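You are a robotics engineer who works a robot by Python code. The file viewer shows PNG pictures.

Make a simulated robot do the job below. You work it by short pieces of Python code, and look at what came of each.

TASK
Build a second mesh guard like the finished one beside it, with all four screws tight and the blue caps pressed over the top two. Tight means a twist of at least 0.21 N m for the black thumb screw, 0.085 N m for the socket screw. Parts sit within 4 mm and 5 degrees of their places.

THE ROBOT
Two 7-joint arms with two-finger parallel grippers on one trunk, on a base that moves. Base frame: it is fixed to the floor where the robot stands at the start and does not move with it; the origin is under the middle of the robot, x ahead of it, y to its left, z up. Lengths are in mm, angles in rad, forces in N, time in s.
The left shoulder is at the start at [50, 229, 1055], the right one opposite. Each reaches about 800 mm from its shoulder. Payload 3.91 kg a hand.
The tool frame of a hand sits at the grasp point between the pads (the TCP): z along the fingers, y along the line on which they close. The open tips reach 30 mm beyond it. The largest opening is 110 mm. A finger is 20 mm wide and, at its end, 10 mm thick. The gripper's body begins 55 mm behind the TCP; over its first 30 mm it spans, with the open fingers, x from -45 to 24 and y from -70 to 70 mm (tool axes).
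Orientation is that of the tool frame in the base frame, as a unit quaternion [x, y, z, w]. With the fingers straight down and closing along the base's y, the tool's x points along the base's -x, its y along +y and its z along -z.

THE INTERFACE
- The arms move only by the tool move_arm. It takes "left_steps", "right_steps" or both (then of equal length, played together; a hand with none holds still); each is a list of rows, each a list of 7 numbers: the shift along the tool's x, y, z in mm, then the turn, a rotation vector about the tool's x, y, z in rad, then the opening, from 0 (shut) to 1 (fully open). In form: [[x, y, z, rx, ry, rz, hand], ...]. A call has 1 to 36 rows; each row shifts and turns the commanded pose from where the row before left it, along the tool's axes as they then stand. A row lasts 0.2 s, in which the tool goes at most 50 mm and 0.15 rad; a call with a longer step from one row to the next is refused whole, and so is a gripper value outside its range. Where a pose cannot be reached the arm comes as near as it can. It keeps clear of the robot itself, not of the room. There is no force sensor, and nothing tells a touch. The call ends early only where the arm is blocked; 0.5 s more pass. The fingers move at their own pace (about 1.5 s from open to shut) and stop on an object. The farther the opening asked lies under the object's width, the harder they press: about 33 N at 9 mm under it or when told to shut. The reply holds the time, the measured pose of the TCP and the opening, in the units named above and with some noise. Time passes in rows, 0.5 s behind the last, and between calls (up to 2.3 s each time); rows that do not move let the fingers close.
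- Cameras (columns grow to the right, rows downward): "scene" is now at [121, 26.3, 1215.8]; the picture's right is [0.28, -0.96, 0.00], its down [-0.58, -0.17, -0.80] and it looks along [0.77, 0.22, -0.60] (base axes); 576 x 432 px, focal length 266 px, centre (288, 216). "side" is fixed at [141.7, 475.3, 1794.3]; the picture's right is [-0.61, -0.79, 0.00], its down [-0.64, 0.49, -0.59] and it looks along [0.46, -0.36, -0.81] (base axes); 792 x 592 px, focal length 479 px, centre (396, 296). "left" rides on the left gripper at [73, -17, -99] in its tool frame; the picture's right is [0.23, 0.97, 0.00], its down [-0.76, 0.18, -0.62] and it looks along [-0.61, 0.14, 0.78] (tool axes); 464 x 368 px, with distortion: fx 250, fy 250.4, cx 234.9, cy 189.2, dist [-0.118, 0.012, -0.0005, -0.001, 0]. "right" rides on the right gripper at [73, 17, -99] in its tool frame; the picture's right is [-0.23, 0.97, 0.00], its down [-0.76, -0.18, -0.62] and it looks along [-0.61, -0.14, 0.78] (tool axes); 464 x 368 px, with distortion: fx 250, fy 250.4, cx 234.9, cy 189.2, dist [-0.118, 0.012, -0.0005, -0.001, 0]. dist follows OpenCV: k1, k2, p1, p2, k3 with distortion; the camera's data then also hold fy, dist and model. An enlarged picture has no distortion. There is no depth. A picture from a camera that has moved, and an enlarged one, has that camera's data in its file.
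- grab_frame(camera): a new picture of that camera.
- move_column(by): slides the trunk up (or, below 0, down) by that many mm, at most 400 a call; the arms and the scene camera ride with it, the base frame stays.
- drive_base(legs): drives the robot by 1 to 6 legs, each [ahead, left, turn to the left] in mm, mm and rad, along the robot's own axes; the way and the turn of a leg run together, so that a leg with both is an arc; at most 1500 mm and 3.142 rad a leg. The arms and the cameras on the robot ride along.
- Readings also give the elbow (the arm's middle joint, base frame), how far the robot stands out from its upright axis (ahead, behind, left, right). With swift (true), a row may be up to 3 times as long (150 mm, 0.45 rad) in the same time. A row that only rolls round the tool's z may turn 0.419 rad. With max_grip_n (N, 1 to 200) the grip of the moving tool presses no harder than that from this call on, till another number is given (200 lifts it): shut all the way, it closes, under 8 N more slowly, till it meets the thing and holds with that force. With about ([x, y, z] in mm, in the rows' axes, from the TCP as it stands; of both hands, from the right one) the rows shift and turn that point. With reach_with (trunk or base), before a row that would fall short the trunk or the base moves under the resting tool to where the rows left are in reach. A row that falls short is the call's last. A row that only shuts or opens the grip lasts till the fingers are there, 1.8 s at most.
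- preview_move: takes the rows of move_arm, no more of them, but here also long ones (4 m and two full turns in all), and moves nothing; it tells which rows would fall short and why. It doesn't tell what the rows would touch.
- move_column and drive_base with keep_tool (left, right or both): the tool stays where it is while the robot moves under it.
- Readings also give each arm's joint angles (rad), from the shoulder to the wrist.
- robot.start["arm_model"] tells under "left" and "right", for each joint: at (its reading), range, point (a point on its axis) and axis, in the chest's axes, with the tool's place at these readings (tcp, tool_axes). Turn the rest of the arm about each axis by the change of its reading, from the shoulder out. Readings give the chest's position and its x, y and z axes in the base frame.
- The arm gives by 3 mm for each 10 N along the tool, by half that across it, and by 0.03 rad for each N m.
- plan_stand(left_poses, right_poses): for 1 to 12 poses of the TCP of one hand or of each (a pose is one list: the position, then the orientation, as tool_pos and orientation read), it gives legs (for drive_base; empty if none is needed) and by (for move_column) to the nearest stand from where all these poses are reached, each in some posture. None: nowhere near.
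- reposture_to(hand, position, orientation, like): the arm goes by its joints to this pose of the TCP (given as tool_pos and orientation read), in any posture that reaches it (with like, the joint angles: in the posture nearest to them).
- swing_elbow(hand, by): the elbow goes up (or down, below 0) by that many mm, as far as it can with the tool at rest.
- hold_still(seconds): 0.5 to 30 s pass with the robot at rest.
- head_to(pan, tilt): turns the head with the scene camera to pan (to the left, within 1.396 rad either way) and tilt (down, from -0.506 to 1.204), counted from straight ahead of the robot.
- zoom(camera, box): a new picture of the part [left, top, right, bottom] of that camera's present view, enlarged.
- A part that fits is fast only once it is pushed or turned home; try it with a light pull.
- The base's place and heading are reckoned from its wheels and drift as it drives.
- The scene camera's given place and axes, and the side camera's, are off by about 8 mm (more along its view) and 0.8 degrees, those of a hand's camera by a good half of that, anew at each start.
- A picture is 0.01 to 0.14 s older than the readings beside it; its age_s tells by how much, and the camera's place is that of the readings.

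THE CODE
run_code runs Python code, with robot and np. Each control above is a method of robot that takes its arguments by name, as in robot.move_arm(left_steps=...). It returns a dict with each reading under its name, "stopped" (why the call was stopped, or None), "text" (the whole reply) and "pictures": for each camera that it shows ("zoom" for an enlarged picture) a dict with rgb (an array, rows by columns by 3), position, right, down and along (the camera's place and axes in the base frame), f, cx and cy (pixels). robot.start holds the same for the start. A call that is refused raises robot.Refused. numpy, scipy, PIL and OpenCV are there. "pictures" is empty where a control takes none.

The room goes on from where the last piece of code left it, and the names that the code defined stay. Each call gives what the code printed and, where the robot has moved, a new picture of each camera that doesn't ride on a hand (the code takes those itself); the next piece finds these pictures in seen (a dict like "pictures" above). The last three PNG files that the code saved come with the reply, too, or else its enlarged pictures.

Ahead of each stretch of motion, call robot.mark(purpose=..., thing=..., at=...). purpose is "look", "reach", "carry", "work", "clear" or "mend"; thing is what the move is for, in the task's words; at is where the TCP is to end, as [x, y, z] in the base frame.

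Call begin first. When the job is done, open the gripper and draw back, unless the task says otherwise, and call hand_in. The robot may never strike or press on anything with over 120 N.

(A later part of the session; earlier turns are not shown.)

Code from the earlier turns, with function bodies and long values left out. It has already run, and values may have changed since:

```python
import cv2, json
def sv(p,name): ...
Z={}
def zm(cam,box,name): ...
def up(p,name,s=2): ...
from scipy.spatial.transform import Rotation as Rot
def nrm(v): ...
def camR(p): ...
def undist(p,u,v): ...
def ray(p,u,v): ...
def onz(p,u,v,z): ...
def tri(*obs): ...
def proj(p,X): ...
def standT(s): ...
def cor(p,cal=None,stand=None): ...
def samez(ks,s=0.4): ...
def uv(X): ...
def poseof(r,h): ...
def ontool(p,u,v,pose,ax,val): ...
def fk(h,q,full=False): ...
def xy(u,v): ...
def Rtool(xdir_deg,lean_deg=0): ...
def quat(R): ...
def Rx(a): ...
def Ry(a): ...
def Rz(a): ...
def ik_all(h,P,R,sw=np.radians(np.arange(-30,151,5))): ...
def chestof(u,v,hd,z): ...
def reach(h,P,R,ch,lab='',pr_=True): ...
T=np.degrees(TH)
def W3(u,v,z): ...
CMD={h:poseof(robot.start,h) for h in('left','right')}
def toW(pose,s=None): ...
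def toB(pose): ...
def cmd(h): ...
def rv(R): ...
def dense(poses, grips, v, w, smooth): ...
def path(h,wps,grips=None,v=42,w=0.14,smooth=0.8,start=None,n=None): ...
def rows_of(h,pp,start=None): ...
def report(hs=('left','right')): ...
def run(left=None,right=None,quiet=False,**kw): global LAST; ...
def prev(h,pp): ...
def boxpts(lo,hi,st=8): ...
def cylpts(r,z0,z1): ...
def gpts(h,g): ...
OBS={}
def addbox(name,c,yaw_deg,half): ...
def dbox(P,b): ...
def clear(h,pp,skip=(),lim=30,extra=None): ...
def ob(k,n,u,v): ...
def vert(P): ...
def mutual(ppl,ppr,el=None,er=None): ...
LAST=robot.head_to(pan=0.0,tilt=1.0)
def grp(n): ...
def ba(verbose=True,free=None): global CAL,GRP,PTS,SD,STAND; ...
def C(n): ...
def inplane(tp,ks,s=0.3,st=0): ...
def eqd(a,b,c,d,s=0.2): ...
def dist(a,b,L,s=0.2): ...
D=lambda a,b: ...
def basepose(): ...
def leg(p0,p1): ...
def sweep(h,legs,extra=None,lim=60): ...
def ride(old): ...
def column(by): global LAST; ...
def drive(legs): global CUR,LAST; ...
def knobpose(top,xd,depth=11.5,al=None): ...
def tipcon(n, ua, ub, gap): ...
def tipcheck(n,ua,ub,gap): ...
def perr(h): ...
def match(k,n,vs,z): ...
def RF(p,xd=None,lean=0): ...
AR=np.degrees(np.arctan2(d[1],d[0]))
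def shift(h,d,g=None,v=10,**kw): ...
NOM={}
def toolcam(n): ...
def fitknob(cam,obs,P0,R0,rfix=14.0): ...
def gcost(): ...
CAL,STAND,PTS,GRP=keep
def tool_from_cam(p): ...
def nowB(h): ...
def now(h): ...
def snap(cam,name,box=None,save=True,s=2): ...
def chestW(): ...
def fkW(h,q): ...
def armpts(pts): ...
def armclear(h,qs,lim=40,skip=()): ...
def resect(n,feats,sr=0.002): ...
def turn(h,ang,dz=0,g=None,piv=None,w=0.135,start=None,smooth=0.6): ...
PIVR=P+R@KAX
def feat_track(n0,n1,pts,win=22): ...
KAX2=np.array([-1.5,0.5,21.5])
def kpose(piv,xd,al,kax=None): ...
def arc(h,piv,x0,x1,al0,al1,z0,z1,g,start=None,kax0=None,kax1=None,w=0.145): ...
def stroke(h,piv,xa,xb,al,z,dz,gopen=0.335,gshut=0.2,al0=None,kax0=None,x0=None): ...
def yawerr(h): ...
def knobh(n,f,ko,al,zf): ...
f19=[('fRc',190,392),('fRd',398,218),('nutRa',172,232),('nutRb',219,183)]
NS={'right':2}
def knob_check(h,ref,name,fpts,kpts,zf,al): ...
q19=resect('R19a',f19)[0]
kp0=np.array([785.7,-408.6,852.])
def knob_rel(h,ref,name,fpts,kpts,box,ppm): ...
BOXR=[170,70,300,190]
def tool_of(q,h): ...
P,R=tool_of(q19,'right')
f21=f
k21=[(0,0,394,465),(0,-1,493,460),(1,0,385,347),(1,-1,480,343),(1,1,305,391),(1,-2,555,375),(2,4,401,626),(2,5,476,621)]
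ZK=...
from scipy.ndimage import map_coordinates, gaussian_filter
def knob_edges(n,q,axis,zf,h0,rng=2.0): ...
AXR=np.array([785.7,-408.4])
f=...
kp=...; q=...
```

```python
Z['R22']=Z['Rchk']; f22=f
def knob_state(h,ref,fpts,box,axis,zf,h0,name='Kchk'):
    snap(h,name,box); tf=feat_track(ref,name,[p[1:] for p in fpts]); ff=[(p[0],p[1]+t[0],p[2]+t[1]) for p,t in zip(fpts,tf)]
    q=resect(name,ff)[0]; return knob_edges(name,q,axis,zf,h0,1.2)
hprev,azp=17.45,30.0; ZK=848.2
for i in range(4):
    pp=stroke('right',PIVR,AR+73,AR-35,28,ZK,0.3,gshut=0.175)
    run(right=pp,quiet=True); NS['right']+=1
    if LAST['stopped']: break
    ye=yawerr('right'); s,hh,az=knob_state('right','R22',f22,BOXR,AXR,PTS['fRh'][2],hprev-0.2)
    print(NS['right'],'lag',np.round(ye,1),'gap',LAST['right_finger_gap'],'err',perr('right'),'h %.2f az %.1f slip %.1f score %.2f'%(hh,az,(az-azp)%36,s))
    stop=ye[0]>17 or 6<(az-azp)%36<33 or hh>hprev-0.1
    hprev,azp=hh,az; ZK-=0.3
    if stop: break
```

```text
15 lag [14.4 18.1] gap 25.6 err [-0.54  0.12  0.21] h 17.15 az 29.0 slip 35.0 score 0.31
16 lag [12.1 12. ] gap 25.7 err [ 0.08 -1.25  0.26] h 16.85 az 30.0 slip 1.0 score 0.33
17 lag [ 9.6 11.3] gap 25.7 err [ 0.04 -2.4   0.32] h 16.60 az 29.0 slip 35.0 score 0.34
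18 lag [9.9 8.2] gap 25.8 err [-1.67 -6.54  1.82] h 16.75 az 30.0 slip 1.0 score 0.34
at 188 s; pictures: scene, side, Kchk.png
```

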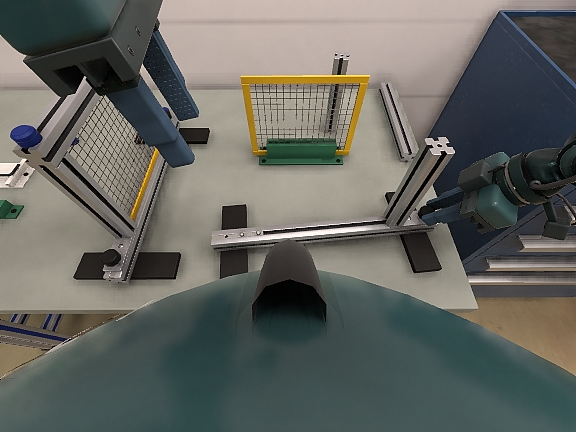

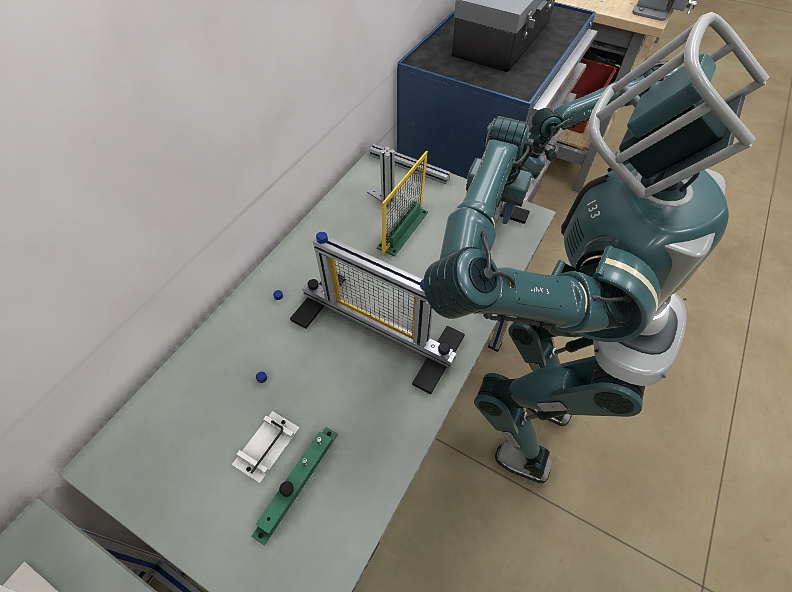

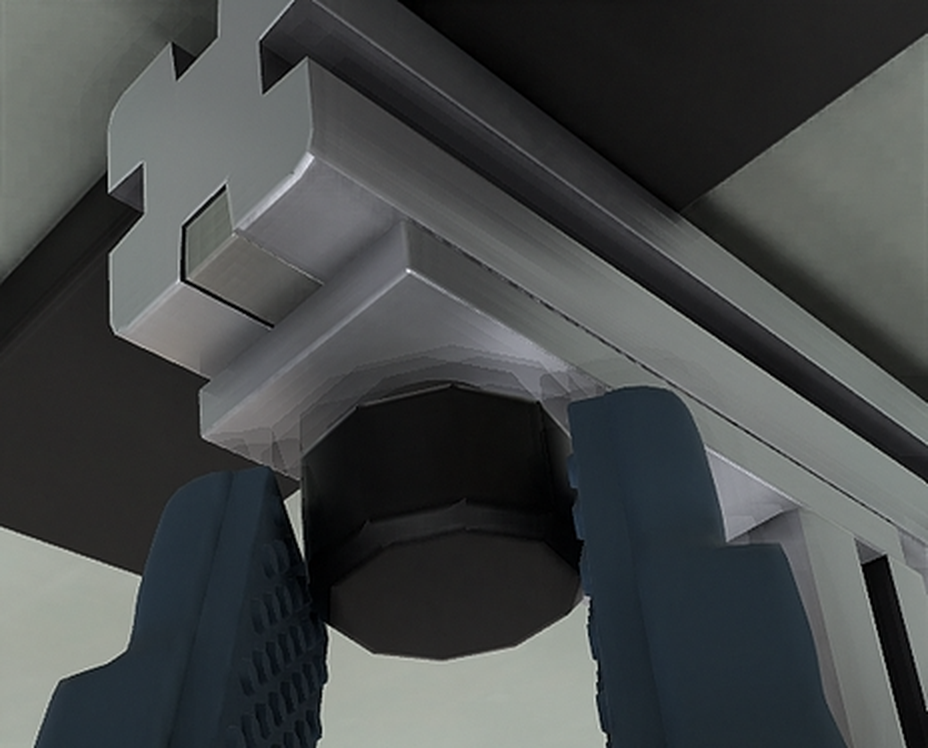

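```python
print(LAST['right_tool_pos'],LAST['right_joint angles'],LAST['chest position'],LAST['chest axes'])
def relpose(n,fpts,ref):
    tf=feat_track(ref,n,[p[1:] for p in fpts]); ff=[(p[0],p[1]+t[0],p[2]+t[1]) for p,t in zip(fpts,tf)]
    q,x,e=resect(n,ff,0.01); return tool_of(q,Z[n]['mount']),tf[:,2].min()
snap('right','W1',save=False); Z['K18']=Z['Kchk']; qa=np.array(LAST['right_joint angles']); Ra=now('right')[1]; Pa_=now('right')[0]
P,R=cmd('right'); run(right=[(P,R,0.335)])
snap('right','W2',save=False); snap('right','K18o',BOXR)
print('dq mrad',1000*(np.array(LAST['right_joint angles'])-qa),'spring by camera data',1000*rv(now('right')[1]@Ra.T),now('right')[0]-Pa_)
print(LAST['chest position'])
```

```text
[790.9, -427.6, 867.0] [1.766, 1.449, -2.075, 2.218, -1.564, 0.85, 2.765] [350.2, -325.0, 1114.7] [[0.9216, 0.3882, 0.0002], [-0.3882, 0.9216, 0.0001], [-0.0001, -0.0002, 1.0]]
right P [ 782.77 -428.21  867.92] err [-1.25 -6.48  2.64] rot err mrad [-1.93  0.96  4.14] gap 36.9 q [ 1.77  1.45 -2.07  2.22 -1.57  0.85  2.77] elb [658.5, -776.5, 1114.4]
dq mrad [ 0.  0.  2.  0. -3.  0.  7.] spring by camera data [ 2.11  0.1  -5.75] [0.42 0.05 0.83]
[350.3, -324.8, 1114.7]
at 190 s; pictures: scene, side, K18o.png
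```

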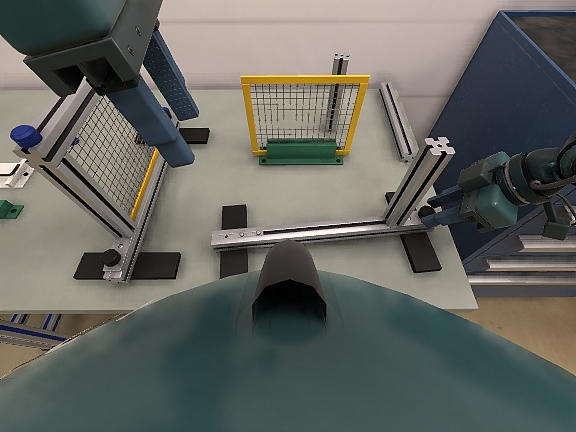

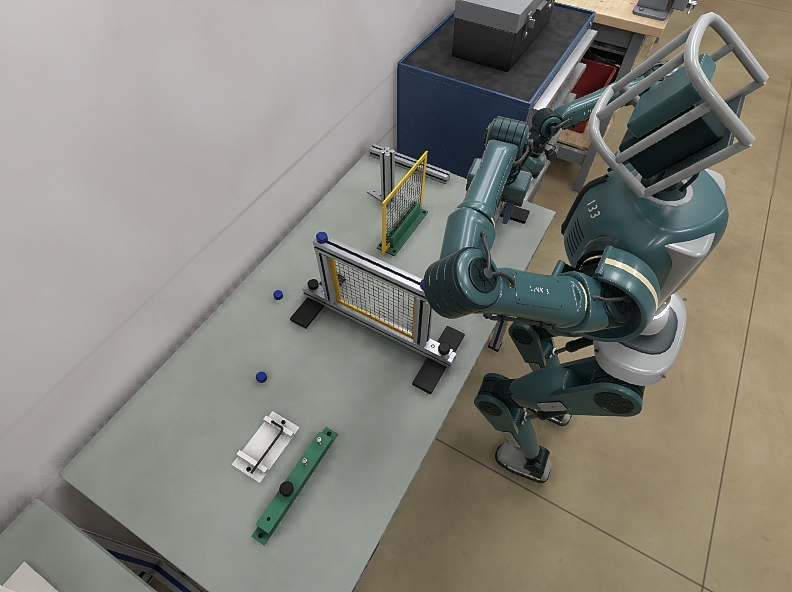

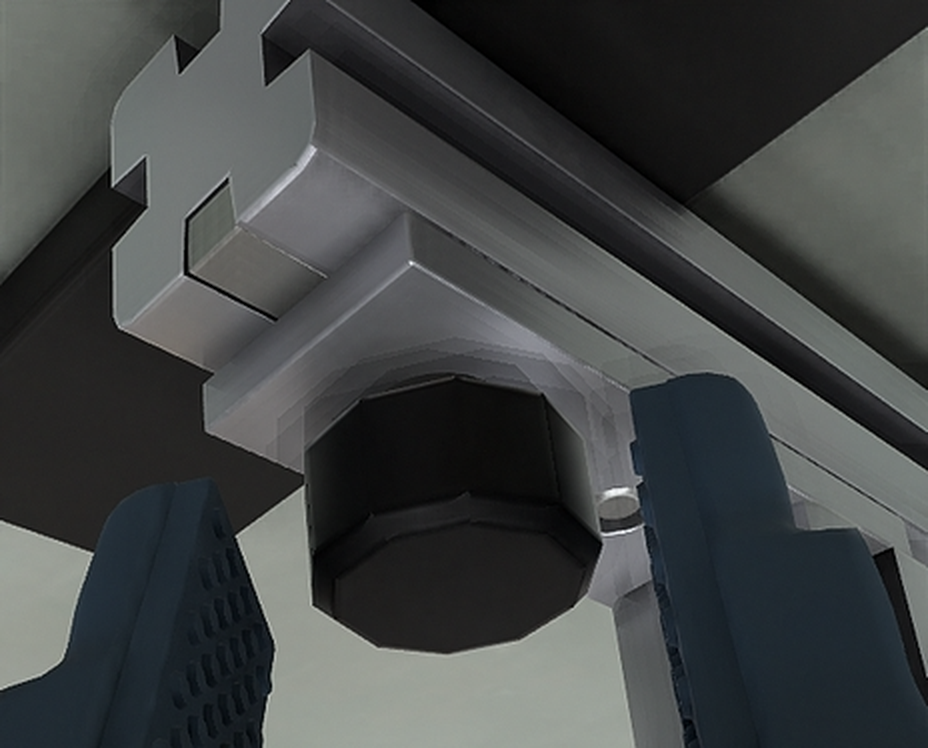

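```python
def resync(h,e=(0,0,0)):
    P,R=nowB(h); CMD[h]=(P-np.array(e,float),CMD[h][1])
resync('right',(-0.3,-0.5,-0.3))
ZK=847.4
pp=stroke('right',PIVR,AR+5,AR-20,28,ZK,0.0,gshut=0.0,x0=AR-35)
# start the swing back from the true place
P,R=cmd('right'); off=(P+R@KAX2-PIVR)*[1,1,0]; nb=[i for i,p in enumerate(pp) if p[2]==0.0][0]
back=path('right',[kpose([*PIVR[:2],ZK],AR-15,28),kpose([*PIVR[:2],ZK],AR+5,28)],0.335,smooth=0.45)
pp=back+[(*back[-1][:2],0.0)]+arc('right',PIVR,AR+5,AR-20,28,28,ZK,ZK,0.0,start=back[-1][:2],w=0.08)
print(len(pp)); run(right=pp); print(yawerr('right'))
snap('right','K19',BOXR); qa=np.array(LAST['right_joint angles']); Ra=now('right')[1]
```

```text
16
right P [ 785.25 -423.25  863.86] err [-1.76 -1.72 -1.82] rot err mrad [-7.12 -1.44 31.81] gap 25.7 q [ 1.75  1.37 -2.06  2.11 -1.36  0.9   2.37] elb [674.6, -761.2, 1122.9]
(np.float64(31.80641121736098), np.float64(32.127323701141435))
at 194 s; pictures: scene, side, K19.png
```

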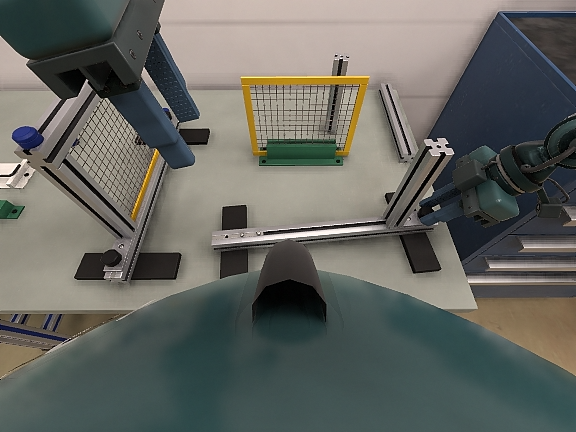

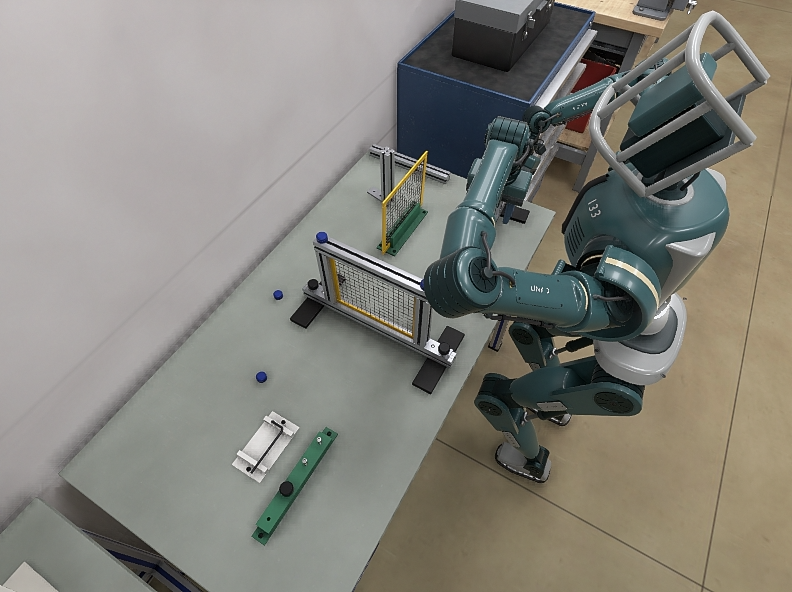

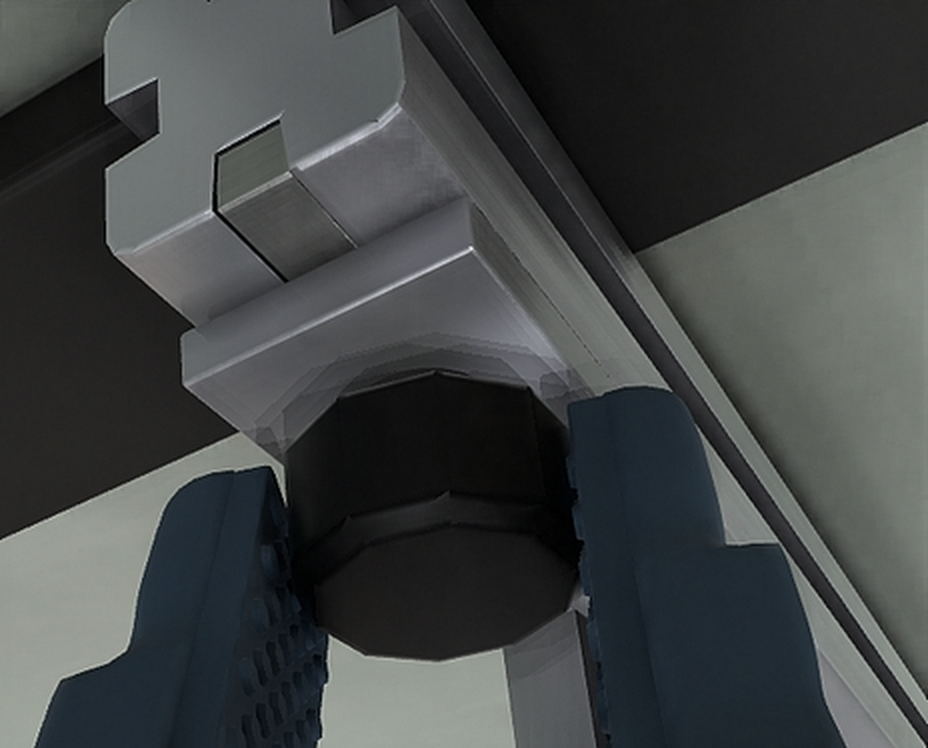

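```python
q=resect('K19',[('fRc',184,386),('fRd',472,249),('nutRa',219,209),('nutRb',291,171)])[0]; print('h, az',knob_edges('K19',q,AXR,PTS['fRh'][2],16.6,1.2))
robot.mark(purpose='clear',thing='black thumb screw',at=(now('right')[0]+[20,-40,80]).tolist())
P,R=cmd('right'); run(right=[(P,R,0.38)])
print('dq mrad',1000*(np.array(LAST['right_joint angles'])-qa),'spring',1000*rv(now('right')[1]@Ra.T))
snap('right','K19o',BOXR)
```

```text
h, az (np.float64(0.2289933934176131), np.float64(16.500000000000018), np.float64(23.0))
right P [ 787.69 -421.77  863.62] err [ 0.69 -0.24 -2.06] rot err mrad [-8.39 -2.72  6.19] gap 41.7 q [ 1.75  1.37 -2.07  2.11 -1.37  0.9   2.4 ] elb [674.6, -761.2, 1122.9]
dq mrad [  0.   0.  -1.   3. -13.  -9.  32.] spring [ -1.23  -1.39 -25.61]
at 194 s; pictures: scene, side, K19o.png
```

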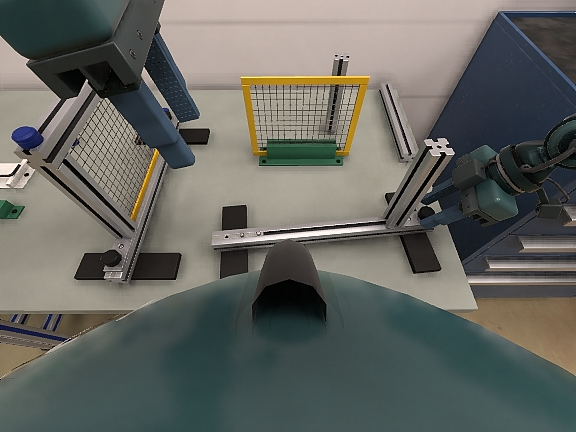

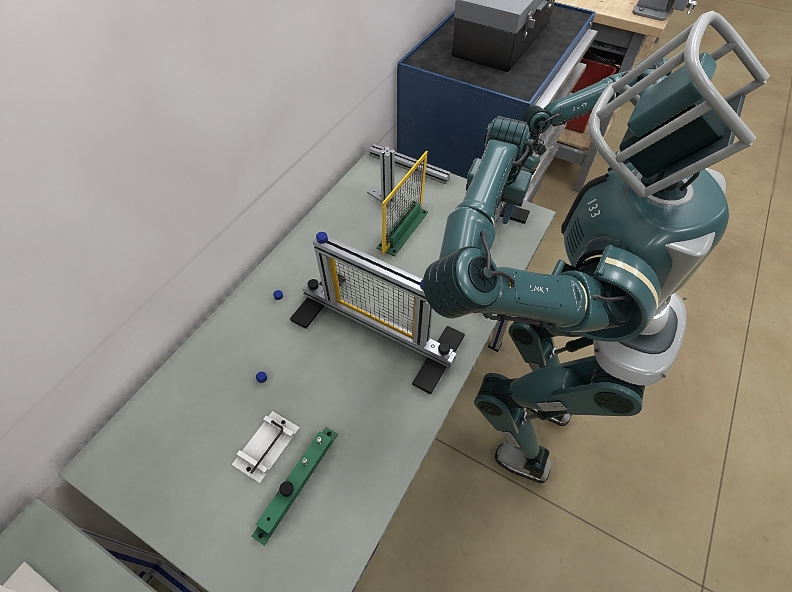

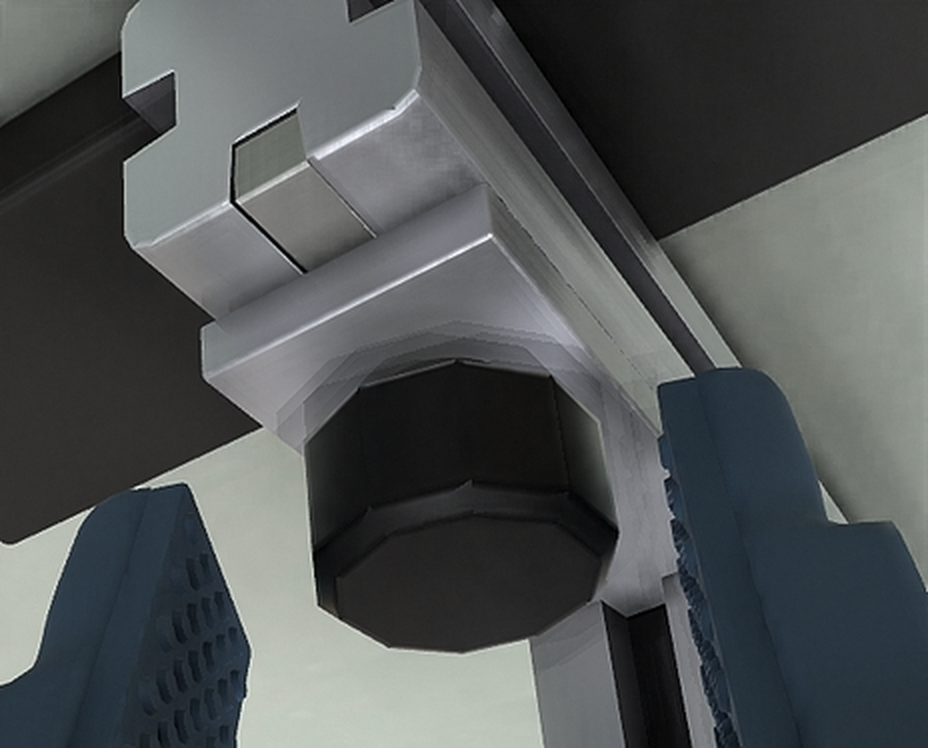

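```python
ob('p2hole','d4',176,367); c=C('d4'); zf=PTS['post1hole'][2]
h=onz(c,176,367,zf); c1=onz(c,134,368,zf); c2=onz(c,170,340,zf); top2=PTS['post2top']; print(h,c1,c2,top2)
a1=np.degrees(np.arctan2(*(h-top2)[1::-1])); a2=np.degrees(np.arctan2(*(c1-c2)[1::-1]))-90; e=onz(c,218,418,zf); a3=np.degrees(np.arctan2(*(c1-e)[1::-1])); print(a1,a2,a3,np.linalg.norm((h-top2)[:2]))
OBS['post2'][0][:]=top2-[0,0,93]
pm=(PTS['panTL']+PTS['panTR'])/2; OBS['panel'][0][:]=pm-[0,0,100]; OBS['phold'][0][:2]=pm[:2]
addbox('guard',(PTS['capNear']+PTS['capFar'])/2-[0,0,130],T,[140,15,130])
R2=Rtool(11,-26); G2=top2+[0,0,-15]; pre2=G2-R2[:,2]*65
P,R=cmd('right')
out=np.array([np.cos(np.radians(AR)),np.sin(np.radians(AR)),0])
wps=[(P-R[:,2]*45+[0,0,20],R),(P+out*55+[35,20,150],Rtool(-45,12)),(pre2+[-35,-85,35],Rtool(-5,-16)),(pre2,R2)]
ppr=path('right',wps,[0.42,0.5,0.55,0.55]); print(len(ppr)); clear('right',ppr[2:],lim=35); clear('right',[(G2,R2,0.45)],lim=35); prev('right',ppr); mutual([(*cmd('left'),0.45)],ppr)
ch=chestW(); reach('right',G2,R2,ch,'post2')
q0=np.array(LAST['left_joint angles'])
for xd in (-86,-122):
    Pp,Rp_=knobpose(PTS['th1']+[0,0,45],xd,al=21)
    sols=[s for s in reach('left',Pp,Rp_,ch,pr_=False) if s[1][5]<0]
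    for sw in (60,80,100):
        q1=min(sols,key=lambda s:abs(s[0]-sw))[1]; qs=[q0+(q1-q0)*t for t in np.linspace(0,1,40)]
        tr=[fkW('left',q) for q in qs]; A=tr[0][0];B=tr[-1][0]; dev=max(np.linalg.norm(np.cross(t[0]-A,nrm(B-A))) for t in tr)
        print(xd,sw,q1,'dev %.0f zmin %.0f'%(dev,min(t[0][2] for t in tr)),end=' '); clear('left',[(t[0],t[1],0.45) for t in tr],lim=45); armclear('left',qs)
```

```text
[1064.68 -156.83  789.08] [1077.13 -139.28  789.08] [1082.98 -166.28  789.08] [1008.81 -166.94  968.32]
10.255701952707552 12.235974949238965 12.570174406987128 56.77935877971977
19
clear {('fing', 'panel'): (26.0, 11), ('fing', 'post2'): (20.9, 15)}
clear {('rail', 'post2'): (34.8, 0), ('box', 'panel'): (29.1, 0), ('fing', 'post2'): (9.4, 0)}
every row is in reach
hands apart 182.2 16
post2 right L=560  | q6+1 sw -20..145 q7 0.2..0.9 q@80 [ 1.5  0.2 -1.4  1.  -2.1  1.4  0.9] | q6-1 sw -20..145 q7 -2.9..-2.2 q@65 [ 1.4  0.2 -1.1  1.   0.8 -1.5 -2.3]
-86 60 [ 0.49  1.17 -0.12  1.13  0.79 -1.52  0.86] dev 403 zmin 887 clear {}
arm clear {}
-86 80 [ 0.71  1.34 -0.63  1.13  1.07 -1.37  0.97] dev 375 zmin 887 clear {}
arm clear {}
-86 100 [ 1.63  1.41 -1.82  1.13  1.35 -1.19  1.04] dev 361 zmin 887 clear {}
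arm clear {}
-122 60 [ 0.28  1.2   0.11  1.13  1.01 -1.4   0.16] dev 393 zmin 887 clear {}
arm clear {}
-122 80 [ 0.33  1.39 -0.23  1.13  1.29 -1.23  0.24] dev 359 zmin 887 clear {}
arm clear {}
-122 100 [ 1.71  1.5  -1.91  1.13  1.57 -1.04  0.27] dev 355 zmin 887 clear {}
arm clear {}
at 194 s; pictures: scene, side
```

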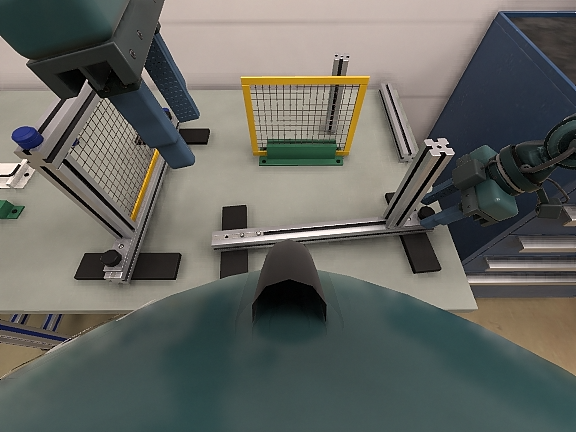

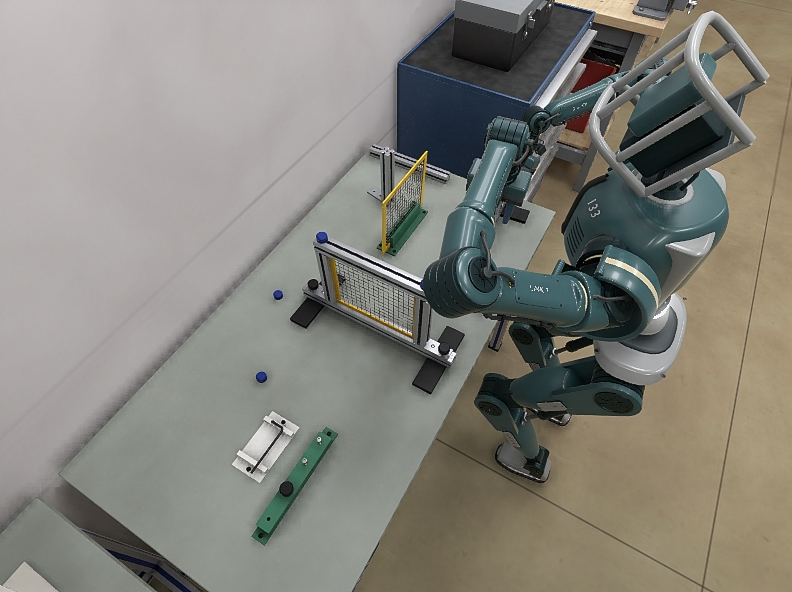

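```python
ch=chestW()
dirL=np.array([-np.cos(np.radians(AR)),-np.sin(np.radians(AR))])
addbox('postL',[*(PTS['holeL'][:2]-58*dirL),PTS['holeR'][2]+93],AR,[15,15,93])
for al in (21,24):
  for d in (62,35,8,-10,-35,-68):
    P,R=kpose([*PTS['holeL'][:2],848],AR+180+d,al); print('al',al,'d',d,end=' '); clear('left',[(P,R,0.335)],lim=28,skip=('baserail','footL','table'))
    if al==21:
        sols=reach('left',P,R,ch,pr_=False); o=[]
        for s,q,E in sols:
            if q[5]<0 and round(s)%20==0:
                A,r=armpts(fkW('left',q)[2]); o.append((round(s),round(float((dbox(A,OBS['guard'])-r).min())),round(float((q[6])%(2*np.pi)-np.pi),2)))
        print('    (swivel, arm-guard clearance, q7 unflipped)',o)
for h in('left','right'):
    P,R=now(h); s=ik_all(h,ch[1].T@(P-ch[0]),ch[1].T@R,np.radians(np.arange(30,150,1))); q0=np.array(LAST[h+'_joint angles']); print(h,min(s,key=lambda x:np.abs(x[1]-q0).max())[0])
```

```text
al 21 d 62 clear {('rail', 'postL'): (13.6, 0), ('box', 'postL'): (21.4, 0), ('fing', 'postL'): (12.3, 0)}
    (swivel, arm-guard clearance, q7 unflipped) [(40, 58, -2.41), (60, 34, -2.13), (80, 16, -1.91), (100, 11, -1.71), (120, 35, -1.5), (140, 67, -1.23)]
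al 21 d 35 clear {('box', 'postL'): (22.2, 0), ('fing', 'postL'): (17.6, 0)}
    (swivel, arm-guard clearance, q7 unflipped) [(40, 42, -2.92), (60, 26, -2.7), (80, 14, -2.52), (100, 9, -2.35), (120, 21, -2.15), (120, 21, -2.15)]
al 21 d 8 clear {('box', 'postL'): (27.5, 0), ('cam', 'guard'): (27.7, 0)}
    (swivel, arm-guard clearance, q7 unflipped) [(40, 15, 2.87), (60, 2, 3.02), (80, -7, 3.13), (100, -11, -3.06), (120, 2, -2.98), (120, 2, -2.98)]
al 21 d -10 clear {('box', 'postL'): (27.1, 0), ('wrist', 'guard'): (25.8, 0), ('cam', 'guard'): (10.3, 0)}
    (swivel, arm-guard clearance, q7 unflipped) [(40, -3, 2.56), (60, -17, 2.67), (80, -26, 2.74), (100, -27, 2.77), (120, -6, 2.74), (120, -6, 2.74)]
al 21 d -35 clear {('box', 'postL'): (22.7, 0), ('cam', 'guard'): (12.3, 0), ('fing', 'postL'): (18.1, 0)}
    (swivel, arm-guard clearance, q7 unflipped) [(40, -19, 2.15), (60, -37, 2.23), (80, -45, 2.25), (100, -30, 2.22), (120, -4, 2.11)]
al 21 d -68 clear {('rail', 'postL'): (9.3, 0), ('box', 'postL'): (22.8, 0), ('fing', 'postL'): (13.0, 0)}
    (swivel, arm-guard clearance, q7 unflipped) [(60, -48, 1.71), (80, -59, 1.7), (100, -26, 1.64), (120, 10, 1.51), (140, 41, 1.26)]
al 24 d 62 clear {('rail', 'postL'): (17.7, 0), ('box', 'postL'): (23.5, 0), ('fing', 'postL'): (12.2, 0)}
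al 24 d 35 clear {('box', 'postL'): (25.9, 0), ('fing', 'postL'): (17.4, 0)}
al 24 d 8 clear {('wrist', 'guard'): (18.6, 0), ('cam', 'guard'): (26.7, 0)}
al 24 d -10 clear {('wrist', 'guard'): (12.5, 0), ('cam', 'guard'): (5.0, 0)}
al 24 d -35 clear {('box', 'postL'): (26.5, 0), ('wrist', 'guard'): (24.2, 0), ('cam', 'guard'): (7.6, 0), ('fing', 'postL'): (17.8, 0)}
al 24 d -68 clear {('rail', 'postL'): (13.2, 0), ('box', 'postL'): (24.5, 0), ('fing', 'postL'): (12.9, 0)}
left 106.0
right 101.0
at 194 s; pictures: none, as the robot has not moved
```

```python
def scan(h,P,R,c,Rc,obs=('guard',),sws=(60,80,100,110,120,130,140)):
    o=[]
    for s,q,E in ik_all(h,Rc.T@(P-c),Rc.T@R,np.radians(sws)):
        if q[5]>0 or True:
            pts=fk(h,q,True)[2]@Rc.T+c; A,r=armpts(pts); cl=min(float((dbox(A,OBS[n])-r).min()) for n in obs)
            o.append((round(s),round(cl),round(float(q[4]),1),round(float(q[5]),1),round(float(q[6]),1)))
    return o
c,Rc=chestW()
for zc in (1180,1240,1280):
    print('trunk',zc)
    for d in (65,35,8,-10,-35,-65):
        P,R=kpose([*PTS['holeL'][:2],848],AR+180+d,20); o=scan('left',P,R,np.array([c[0],c[1],zc]),Rc,sws=(60,80,100,120,135))
        print('  d',d,'+',[x for x in o if x[3]>0],'-',[x[:2] for x in o if x[3]<0])
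```

```text
trunk 1180
  d 65 + [(60, 44, -2.6, 1.6, -2.1), (80, 19, -2.4, 1.4, -1.9), (100, 14, -2.4, 1.2, -1.6), (120, 39, -2.4, 1.0, -1.3), (135, 63, -2.4, 0.8, -1.1)] - [(60, 44), (80, 19), (100, 14), (120, 39), (135, 63)]
  d 35 + [(60, 32, -2.4, 1.5, -2.8), (80, 16, -2.3, 1.2, -2.5), (100, 10, -2.3, 1.0, -2.3), (120, 22, -2.3, 0.7, -2.0)] - [(60, 32), (80, 16), (100, 10), (120, 21)]
  d 8 + [(60, 8, -2.1, 1.5, 2.9), (120, 6, -2.0, 0.6, -2.9)] - [(60, 8), (80, -5), (100, -9), (120, 6)]
  d -10 + [(60, -9, -2.0, 1.5, 2.6), (80, -23, -1.9, 1.2, 2.7), (100, -20, -1.8, 0.9, 2.8), (120, 1, -1.7, 0.6, 2.8)] - [(60, -9), (80, -23), (100, -20), (120, 1)]
  d -35 + [(60, -28, -1.9, 1.6, 2.1), (80, -42, -1.7, 1.3, 2.2), (100, -20, -1.5, 1.0, 2.2), (120, 5, -1.3, 0.7, 2.2), (135, 23, -1.1, 0.5, 2.0)] - [(60, -28), (80, -42), (100, -20), (120, 5), (135, 23)]
  d -65 + [(60, -39, -1.8, 1.7, 1.7), (80, -48, -1.6, 1.5, 1.7), (100, -12, -1.4, 1.2, 1.7), (120, 20, -1.2, 0.9, 1.6), (135, 41, -0.9, 0.7, 1.4)] - [(60, -39), (80, -48), (100, -12), (120, 19), (135, 41)]
trunk 1240
  d 65 + [(60, 52, -2.7, 1.5, -2.2), (80, 26, -2.6, 1.3, -1.9), (100, 22, -2.5, 1.1, -1.6), (120, 44, -2.6, 1.0, -1.3)] - [(60, 52), (80, 26), (100, 22), (120, 44)]
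  d 35 + [(60, 38, -2.5, 1.3, -2.8), (80, 20, -2.4, 1.1, -2.6), (100, 14, -2.4, 0.9, -2.3), (120, 24, -2.5, 0.7, -2.0)] - [(60, 38), (80, 20), (100, 14), (120, 24)]
  d 8 + [(60, 12, -2.3, 1.3, 2.9), (120, 9, -2.2, 0.6, -2.8)] - [(60, 12), (80, -2), (100, -4), (120, 9)]
  d -10 + [(60, -4, -2.1, 1.4, 2.5), (80, -19, -2.0, 1.1, 2.6), (100, -13, -1.9, 0.8, 2.8), (120, 5, -1.8, 0.5, 2.9)] - [(60, -4), (80, -19), (100, -13), (120, 5)]
  d -35 + [(60, -21, -2.0, 1.5, 2.0), (80, -32, -1.8, 1.2, 2.1), (100, -12, -1.6, 0.9, 2.2), (120, 12, -1.4, 0.6, 2.2)] - [(60, -21), (80, -32), (100, -12), (120, 11)]
  d -65 + [(60, -33, -1.9, 1.6, 1.6), (80, -32, -1.7, 1.4, 1.6), (100, -1, -1.5, 1.1, 1.6), (120, 28, -1.3, 0.8, 1.6), (135, 46, -1.0, 0.6, 1.4)] - [(60, -33), (80, -32), (100, -1), (120, 28), (135, 46)]
trunk 1280
  d 65 + [(60, 56, -2.8, 1.4, -2.2), (80, 32, -2.7, 1.2, -1.9), (100, 28, -2.6, 1.1, -1.6), (120, 48, -2.6, 0.9, -1.2)] - [(60, 55), (80, 32), (100, 28), (120, 48)]
  d 35 + [(60, 41, -2.6, 1.2, -2.9), (80, 23, -2.5, 1.0, -2.6), (100, 17, -2.5, 0.9, -2.3), (120, 27, -2.6, 0.7, -1.9)] - [(60, 41), (80, 23), (100, 17), (120, 27)]
  d 8 + [(60, 15, -2.3, 1.2, 2.8), (120, 11, -2.3, 0.5, -2.7)] - [(60, 15), (80, 2), (100, 0), (120, 11)]
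  d -10 + [(60, -1, -2.2, 1.3, 2.4), (80, -14, -2.0, 1.0, 2.6), (100, -8, -1.9, 0.8, 2.7), (120, 8, -1.9, 0.5, 2.9)] - [(60, -1), (80, -14), (100, -8), (120, 8)]
  d -35 + [(60, -18, -2.0, 1.4, 2.0), (80, -24, -1.9, 1.2, 2.1), (100, -6, -1.7, 0.9, 2.1), (120, 16, -1.5, 0.6, 2.2)] - [(60, -18), (80, -24), (100, -6), (120, 15)]
  d -65 + [(60, -28, -2.0, 1.6, 1.5), (80, -21, -1.8, 1.3, 1.6), (100, 7, -1.6, 1.1, 1.6), (120, 32, -1.3, 0.8, 1.5), (135, 49, -1.0, 0.6, 1.4)] - [(60, -28), (80, -21), (100, 7), (120, 32), (135, 49)]
at 194 s; pictures: none, as the robot has not moved
```

```python
def armpts(pts):
    S,E,Wr=pts[1],pts[3],pts[5]; t=np.linspace(0,1,14)[:,None]
    return np.concatenate([S+(E-S)*t,E+(Wr-E)*t]),np.r_[np.linspace(60,52,12),58,62,62,55,np.linspace(46,33,10),45,52]
for zc in (1115,1200):
  for al in (28,34):
    print('trunk',zc,'al',al)
    for d in (92,82,50,15,8):
        P,R=kpose([*PTS['holeL'][:2],848],AR+180+d,al); cc=np.array([c[0],c[1],zc]); o=scan('left',P,R,cc,Rc,sws=(80,100,115))
        Wl=Rc.T@(P-190*R[:,2]-cc); s=ik_all('left',Rc.T@(P-cc),Rc.T@R,np.radians([100]))
        print('  d',d,'wrist',Wl.round(0),'q4',round(s[0][1][3],2) if s else None,[(x[0],x[1],x[4]) for x in o if x[3]>0],end=' '); clear('left',[(P,R,0.335)],lim=25,skip=('baserail','footL','table'))
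print('chest front', tri((C('L4'),415,180),(C('R4'),25,215)))
```

```text
trunk 1115 al 28
  d 92 wrist [238.  97. -81.] q4 2.45 [(80, 6, -1.2), (100, 7, -1.0), (115, 43, -0.8)] clear {('rail', 'postL'): (-1.0, 0), ('box', 'postL'): (25.0, 0), ('flange', 'postL'): (24.1, 0), ('fing', 'postL'): (9.5, 0)}
  d 82 wrist [237. 114. -81.] q4 2.49 [(80, 21, -1.4), (100, 13, -1.2), (115, 42, -1.0)] clear {('rail', 'postL'): (7.6, 0), ('fing', 'postL'): (10.8, 0)}
  d 50 wrist [254. 167. -81.] q4 2.51 [(80, 51, -2.2), (100, 38, -1.9), (115, 41, -1.7)] clear {('fing', 'postL'): (13.5, 0)}
  d 15 wrist [301. 205. -81.] q4 2.38 [(100, 14, -2.9), (115, 13, -2.8)] clear {('wrist', 'guard'): (14.6, 0)}
  d 8 wrist [313. 209. -81.] q4 2.34 [] clear {('wrist', 'guard'): (4.4, 0)}
trunk 1115 al 34
  d 92 wrist [220.  94. -92.] q4 2.48 [(80, 6, -1.2), (100, -1, -0.9), (115, 38, -0.7)] clear {('rail', 'postL'): (7.1, 0), ('box', 'postL'): (25.0, 0), ('fing', 'postL'): (9.5, 0)}
  d 82 wrist [218. 115. -92.] q4 None [] clear {('rail', 'postL'): (15.4, 0), ('fing', 'postL'): (11.1, 0)}
  d 50 wrist [239. 178. -92.] q4 None [] clear {('fing', 'postL'): (13.3, 0)}
  d 15 wrist [295. 223. -92.] q4 2.39 [(100, 9, -3.0), (115, 9, -2.8)] clear {('wrist', 'guard'): (3.8, 0)}
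  d 8 wrist [308. 227. -92.] q4 2.34 [(80, -2, 3.0)] clear {('wrist', 'guard'): (-4.6, 0)}
trunk 1200 al 28
  d 92 wrist [ 238.   97. -166.] q4 2.31 [(80, 19, -1.2), (100, 25, -0.9), (115, 56, -0.8)] clear {('rail', 'postL'): (-1.0, 0), ('box', 'postL'): (25.0, 0), ('flange', 'postL'): (24.1, 0), ('fing', 'postL'): (9.5, 0)}
  d 82 wrist [ 237.  114. -166.] q4 2.34 [(80, 33, -1.4), (100, 27, -1.1), (115, 50, -0.9)] clear {('rail', 'postL'): (7.6, 0), ('fing', 'postL'): (10.8, 0)}
  d 50 wrist [ 254.  167. -166.] q4 2.36 [(80, 57, -2.2), (100, 40, -1.8), (115, 39, -1.6)] clear {('fing', 'postL'): (13.5, 0)}
  d 15 wrist [ 301.  205. -166.] q4 2.24 [(100, 13, -2.9), (115, 11, -2.6)] clear {('wrist', 'guard'): (14.6, 0)}
  d 8 wrist [ 313.  209. -166.] q4 2.2 [(80, 9, 3.0), (115, 3, -2.9)] clear {('wrist', 'guard'): (4.4, 0)}
trunk 1200 al 34
  d 92 wrist [ 220.   94. -177.] q4 2.32 [(80, 19, -1.2), (100, 19, -0.9), (115, 53, -0.7)] clear {('rail', 'postL'): (7.1, 0), ('box', 'postL'): (25.0, 0), ('fing', 'postL'): (9.5, 0)}
  d 82 wrist [ 218.  115. -177.] q4 2.36 [(100, 24, -1.1), (115, 44, -0.8)] clear {('rail', 'postL'): (15.4, 0), ('fing', 'postL'): (11.1, 0)}
  d 50 wrist [ 239.  178. -177.] q4 2.38 [(80, 72, -2.1)] clear {('fing', 'postL'): (13.3, 0)}
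  d 15 wrist [ 295.  223. -177.] q4 2.24 [(100, 9, -2.9), (115, 8, -2.6)] clear {('wrist', 'guard'): (3.8, 0)}
  d 8 wrist [ 308.  227. -177.] q4 2.2 [(80, 0, 2.9), (115, -4, -3.0)] clear {('wrist', 'guard'): (-4.6, 0)}
chest front (array([  9.75, -77.04, 880.94]), array([64.75, 64.75]))
at 194 s; pictures: none, as the robot has not moved
```

```python
res=[]
poses=[kpose([*PTS['holeL'][:2],848],AR+180+d,20) for d in (56,30,0,-30,-60)]
for u in (40,80,120,160,200):
  for v in (-500,-560,-620,-680,-740):
    for hd in (-20,0,15):
        cc,Rcc=chestof(u,v,hd,1115); ok=True; cl=99; q7=[];q4=[]
        for P,R in poses:
            ss=[s for s in ik_all('left',Rcc.T@(P-cc),Rcc.T@R,np.radians([90,108])) if s[1][5]>0]
            if len(ss)<2: ok=False;break
            for s,q,E in ss:
                A,r=armpts(fk('left',q,True)[2]@Rcc.T+cc); cl=min(cl,float((dbox(A[:-2],OBS['guard'])-r[:-2]).min())); q7.append(q[6]); q4.append(q[3])
        if ok and min(q7)>0: res.append((round(np.hypot(u-195,v+440)),u,v,hd,round(cl),round(max(q7),2),round(min(q4),2)))
for r in sorted(res)[:22]: print(r)
```

```text
(240, 200, -680, -20, 51, np.float64(3.0), np.float64(2.08))
(300, 200, -740, -20, 61, np.float64(2.7), np.float64(1.92))
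(300, 200, -740, 0, 56, np.float64(2.97), np.float64(1.76))
(302, 160, -740, -20, 61, np.float64(2.78), np.float64(1.8))
(302, 160, -740, 0, 57, np.float64(2.99), np.float64(1.61))
(302, 160, -740, 15, 59, np.float64(3.0), np.float64(1.35))
(309, 120, -740, -20, 61, np.float64(2.83), np.float64(1.66))
(309, 120, -740, 0, 58, np.float64(2.99), np.float64(1.43))
(309, 120, -740, 15, 61, np.float64(2.97), np.float64(1.13))
(321, 80, -740, -20, 62, np.float64(2.86), np.float64(1.5))
(321, 80, -740, 0, 61, np.float64(2.97), np.float64(1.23))
(321, 80, -740, 15, 66, np.float64(2.93), np.float64(0.84))
(338, 40, -740, -20, 63, np.float64(2.87), np.float64(1.32))
(338, 40, -740, 0, 64, np.float64(2.94), np.float64(0.98))
(338, 40, -740, 15, 72, np.float64(2.87), np.float64(0.27))
at 194 s; pictures: none, as the robot has not moved
```

```python
OBS.pop('postL')
R2=Rtool(12,-26); G2=top2+[0,0,-15]; pre2=G2-R2[:,2]*65
P,R=cmd('right')
wps=[(P-R[:,2]*45+[0,0,20],R),(P+out*55+[35,20,160],Rtool(-45,12)),(pre2+[-30,-85,45],Rtool(-5,-16)),(pre2,R2)]
ppr=path('right',wps,[0.42,0.5,0.55,0.55],v=36,w=0.11)
Pk1,Rk1=knobpose(PTS['th1'],202,al=20); preL=Pk1+[0,0,45]
wl=[(W3(475,-190,1130),Rtool(10,-5)),(W3(490,-20,1110),Rtool(85,5)),(W3(560,170,1010),Rtool(160,15)),(preL,Rk1)]
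ppl=path('left',wl,0.42,w=0.148); print(len(ppl),len(ppr))
b1=clear('left',ppl,lim=40); b2=clear('right',ppr[2:],lim=20); m=mutual(ppl,ppr); r1=prev('left',ppl); r2=prev('right',ppr)
def armpath(h,pp,sw=(95,110),sg=1):
    c,Rc=chestW(); qs=[]
    for P,R,g in pp:
        qs+=[s[1] for s in ik_all(h,Rc.T@(P-c),Rc.T@R,np.radians(sw)) if s[1][5]*sg>0]
    return armclear(h,qs)
a1=armpath('left',ppl); a2=armpath('right',ppr)
```

```text
35 23
clear {}
clear {}
hands apart 356.3 0
left hand would fall short: row 19 (row 19: joint 1, 6 at its end (1 is at the shoulder); short by 19.0 mm and 0.122 rad; another posture of the arm reaches the last pose; with reach_with the robot looks for a place from which the rows are in reach)
every row is in reach
arm clear {}
arm clear {}
at 194 s; pictures: scene, side
```

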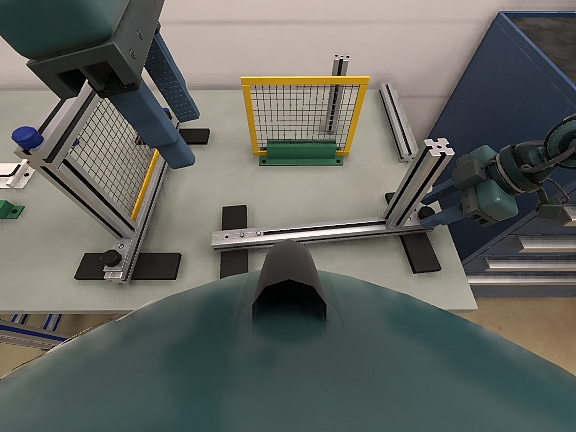

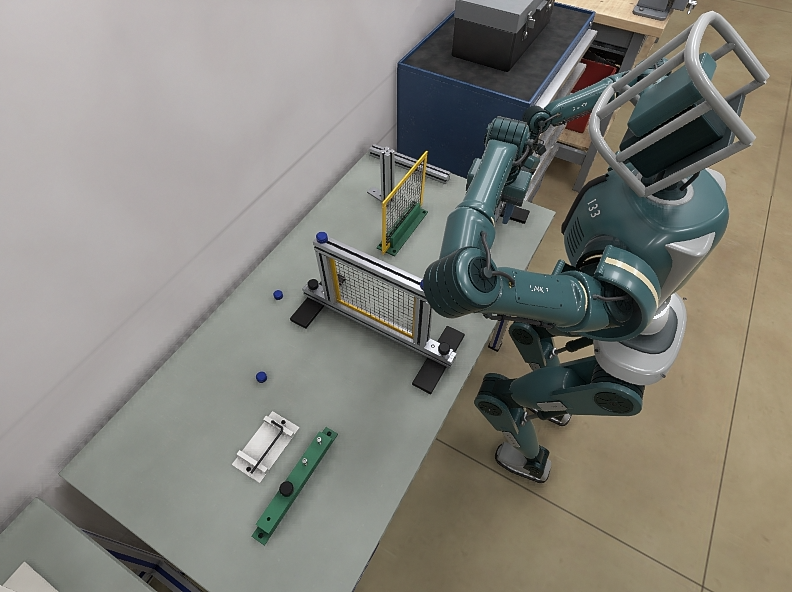

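```python
def Rlean(xdir,toward,ang):
    """tool down with x at azimuth xdir, then the wrist leaned by ang toward azimuth `toward` (world degrees)"""
    a=np.radians(toward); ax=np.array([-np.sin(a),np.cos(a),0]); return Rot.from_rotvec(ax*np.radians(ang)).as_matrix()@Rtool(xdir,0)
print(np.abs(Rlean(202,202,20)-Rtool(202,20)).max())
wl=[(W3(480,-190,1115),Rlean(0,190,15)),(W3(490,-30,1060),Rlean(70,230,20)),(W3(555,150,975),Rlean(145,235,22)),(preL,Rk1)]
ppl=path('left',wl,0.42,w=0.148); print(len(ppl))
b1=clear('left',ppl,lim=40); r1=prev('left',ppl); a1=armpath('left',ppl)
if 'every row' in r1['text'] and all(v[0]>20 for v in b1.values()) and not a1:
    robot.mark(purpose='reach',thing='far post and second thumb screw',at=pre2.tolist())
    run(left=ppl,right=ppr)
    snap('right','R23'); snap('left','L23')
```

```text
1.1102230246251565e-16
35
clear {('fing', 'guard'): (10.9, 13)}
every row is in reach
arm clear {}
at 194 s; pictures: scene, side
```

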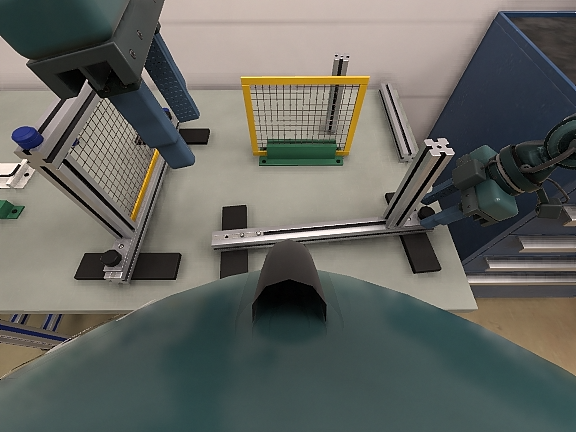

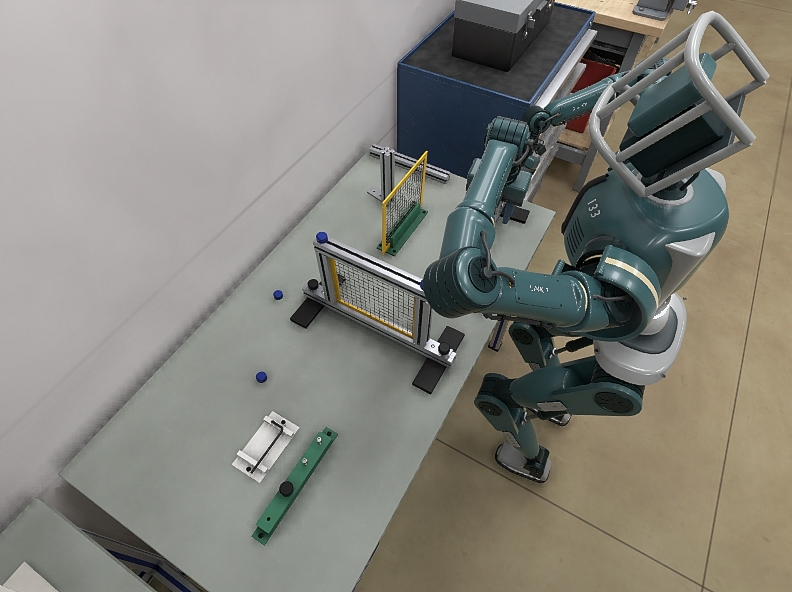

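```python
wl=[(W3(465,-170,1130),Rlean(0,190,12)),(W3(470,-20,1075),Rlean(70,230,20)),(W3(550,155,975),Rlean(145,235,22)),(preL,Rk1)]
ppl=path('left',wl,0.42,w=0.148); print(len(ppl))
b1=clear('left',ppl,lim=45); r1=prev('left',ppl); a1=armpath('left',ppl)
if 'every row' in r1['text'] and all(v[0]>25 for v in b1.values()) and not a1:
    robot.mark(purpose='reach',thing='far post and second thumb screw',at=pre2.tolist())
    run(left=ppl,right=ppr)
    snap('right','R23'); snap('left','L23')
```

```text
35
clear {('fing', 'guard'): (38.1, 13)}
every row is in reach
arm clear {}
left P [451.85 489.39 890.49] err [ 1.28 -0.67  3.43] rot err mrad [ 3.04 -0.92  7.09] gap 46.4 q [ 1.94  1.42 -2.24  0.89 -1.12  1.08  2.49] elb [245.4, 209.7, 1122.2]
right P [ 980.84 -171.25 1008.9 ] err [-0.1   1.61 -2.84] rot err mrad [-2.57 -3.52  6.55] gap 60.6 q [ 1.88  0.26 -1.9   1.11 -1.59  1.25  1.05] elb [779.2, -460.5, 1197.3]
at 202 s; pictures: scene, side, R23.png, L23.png
```

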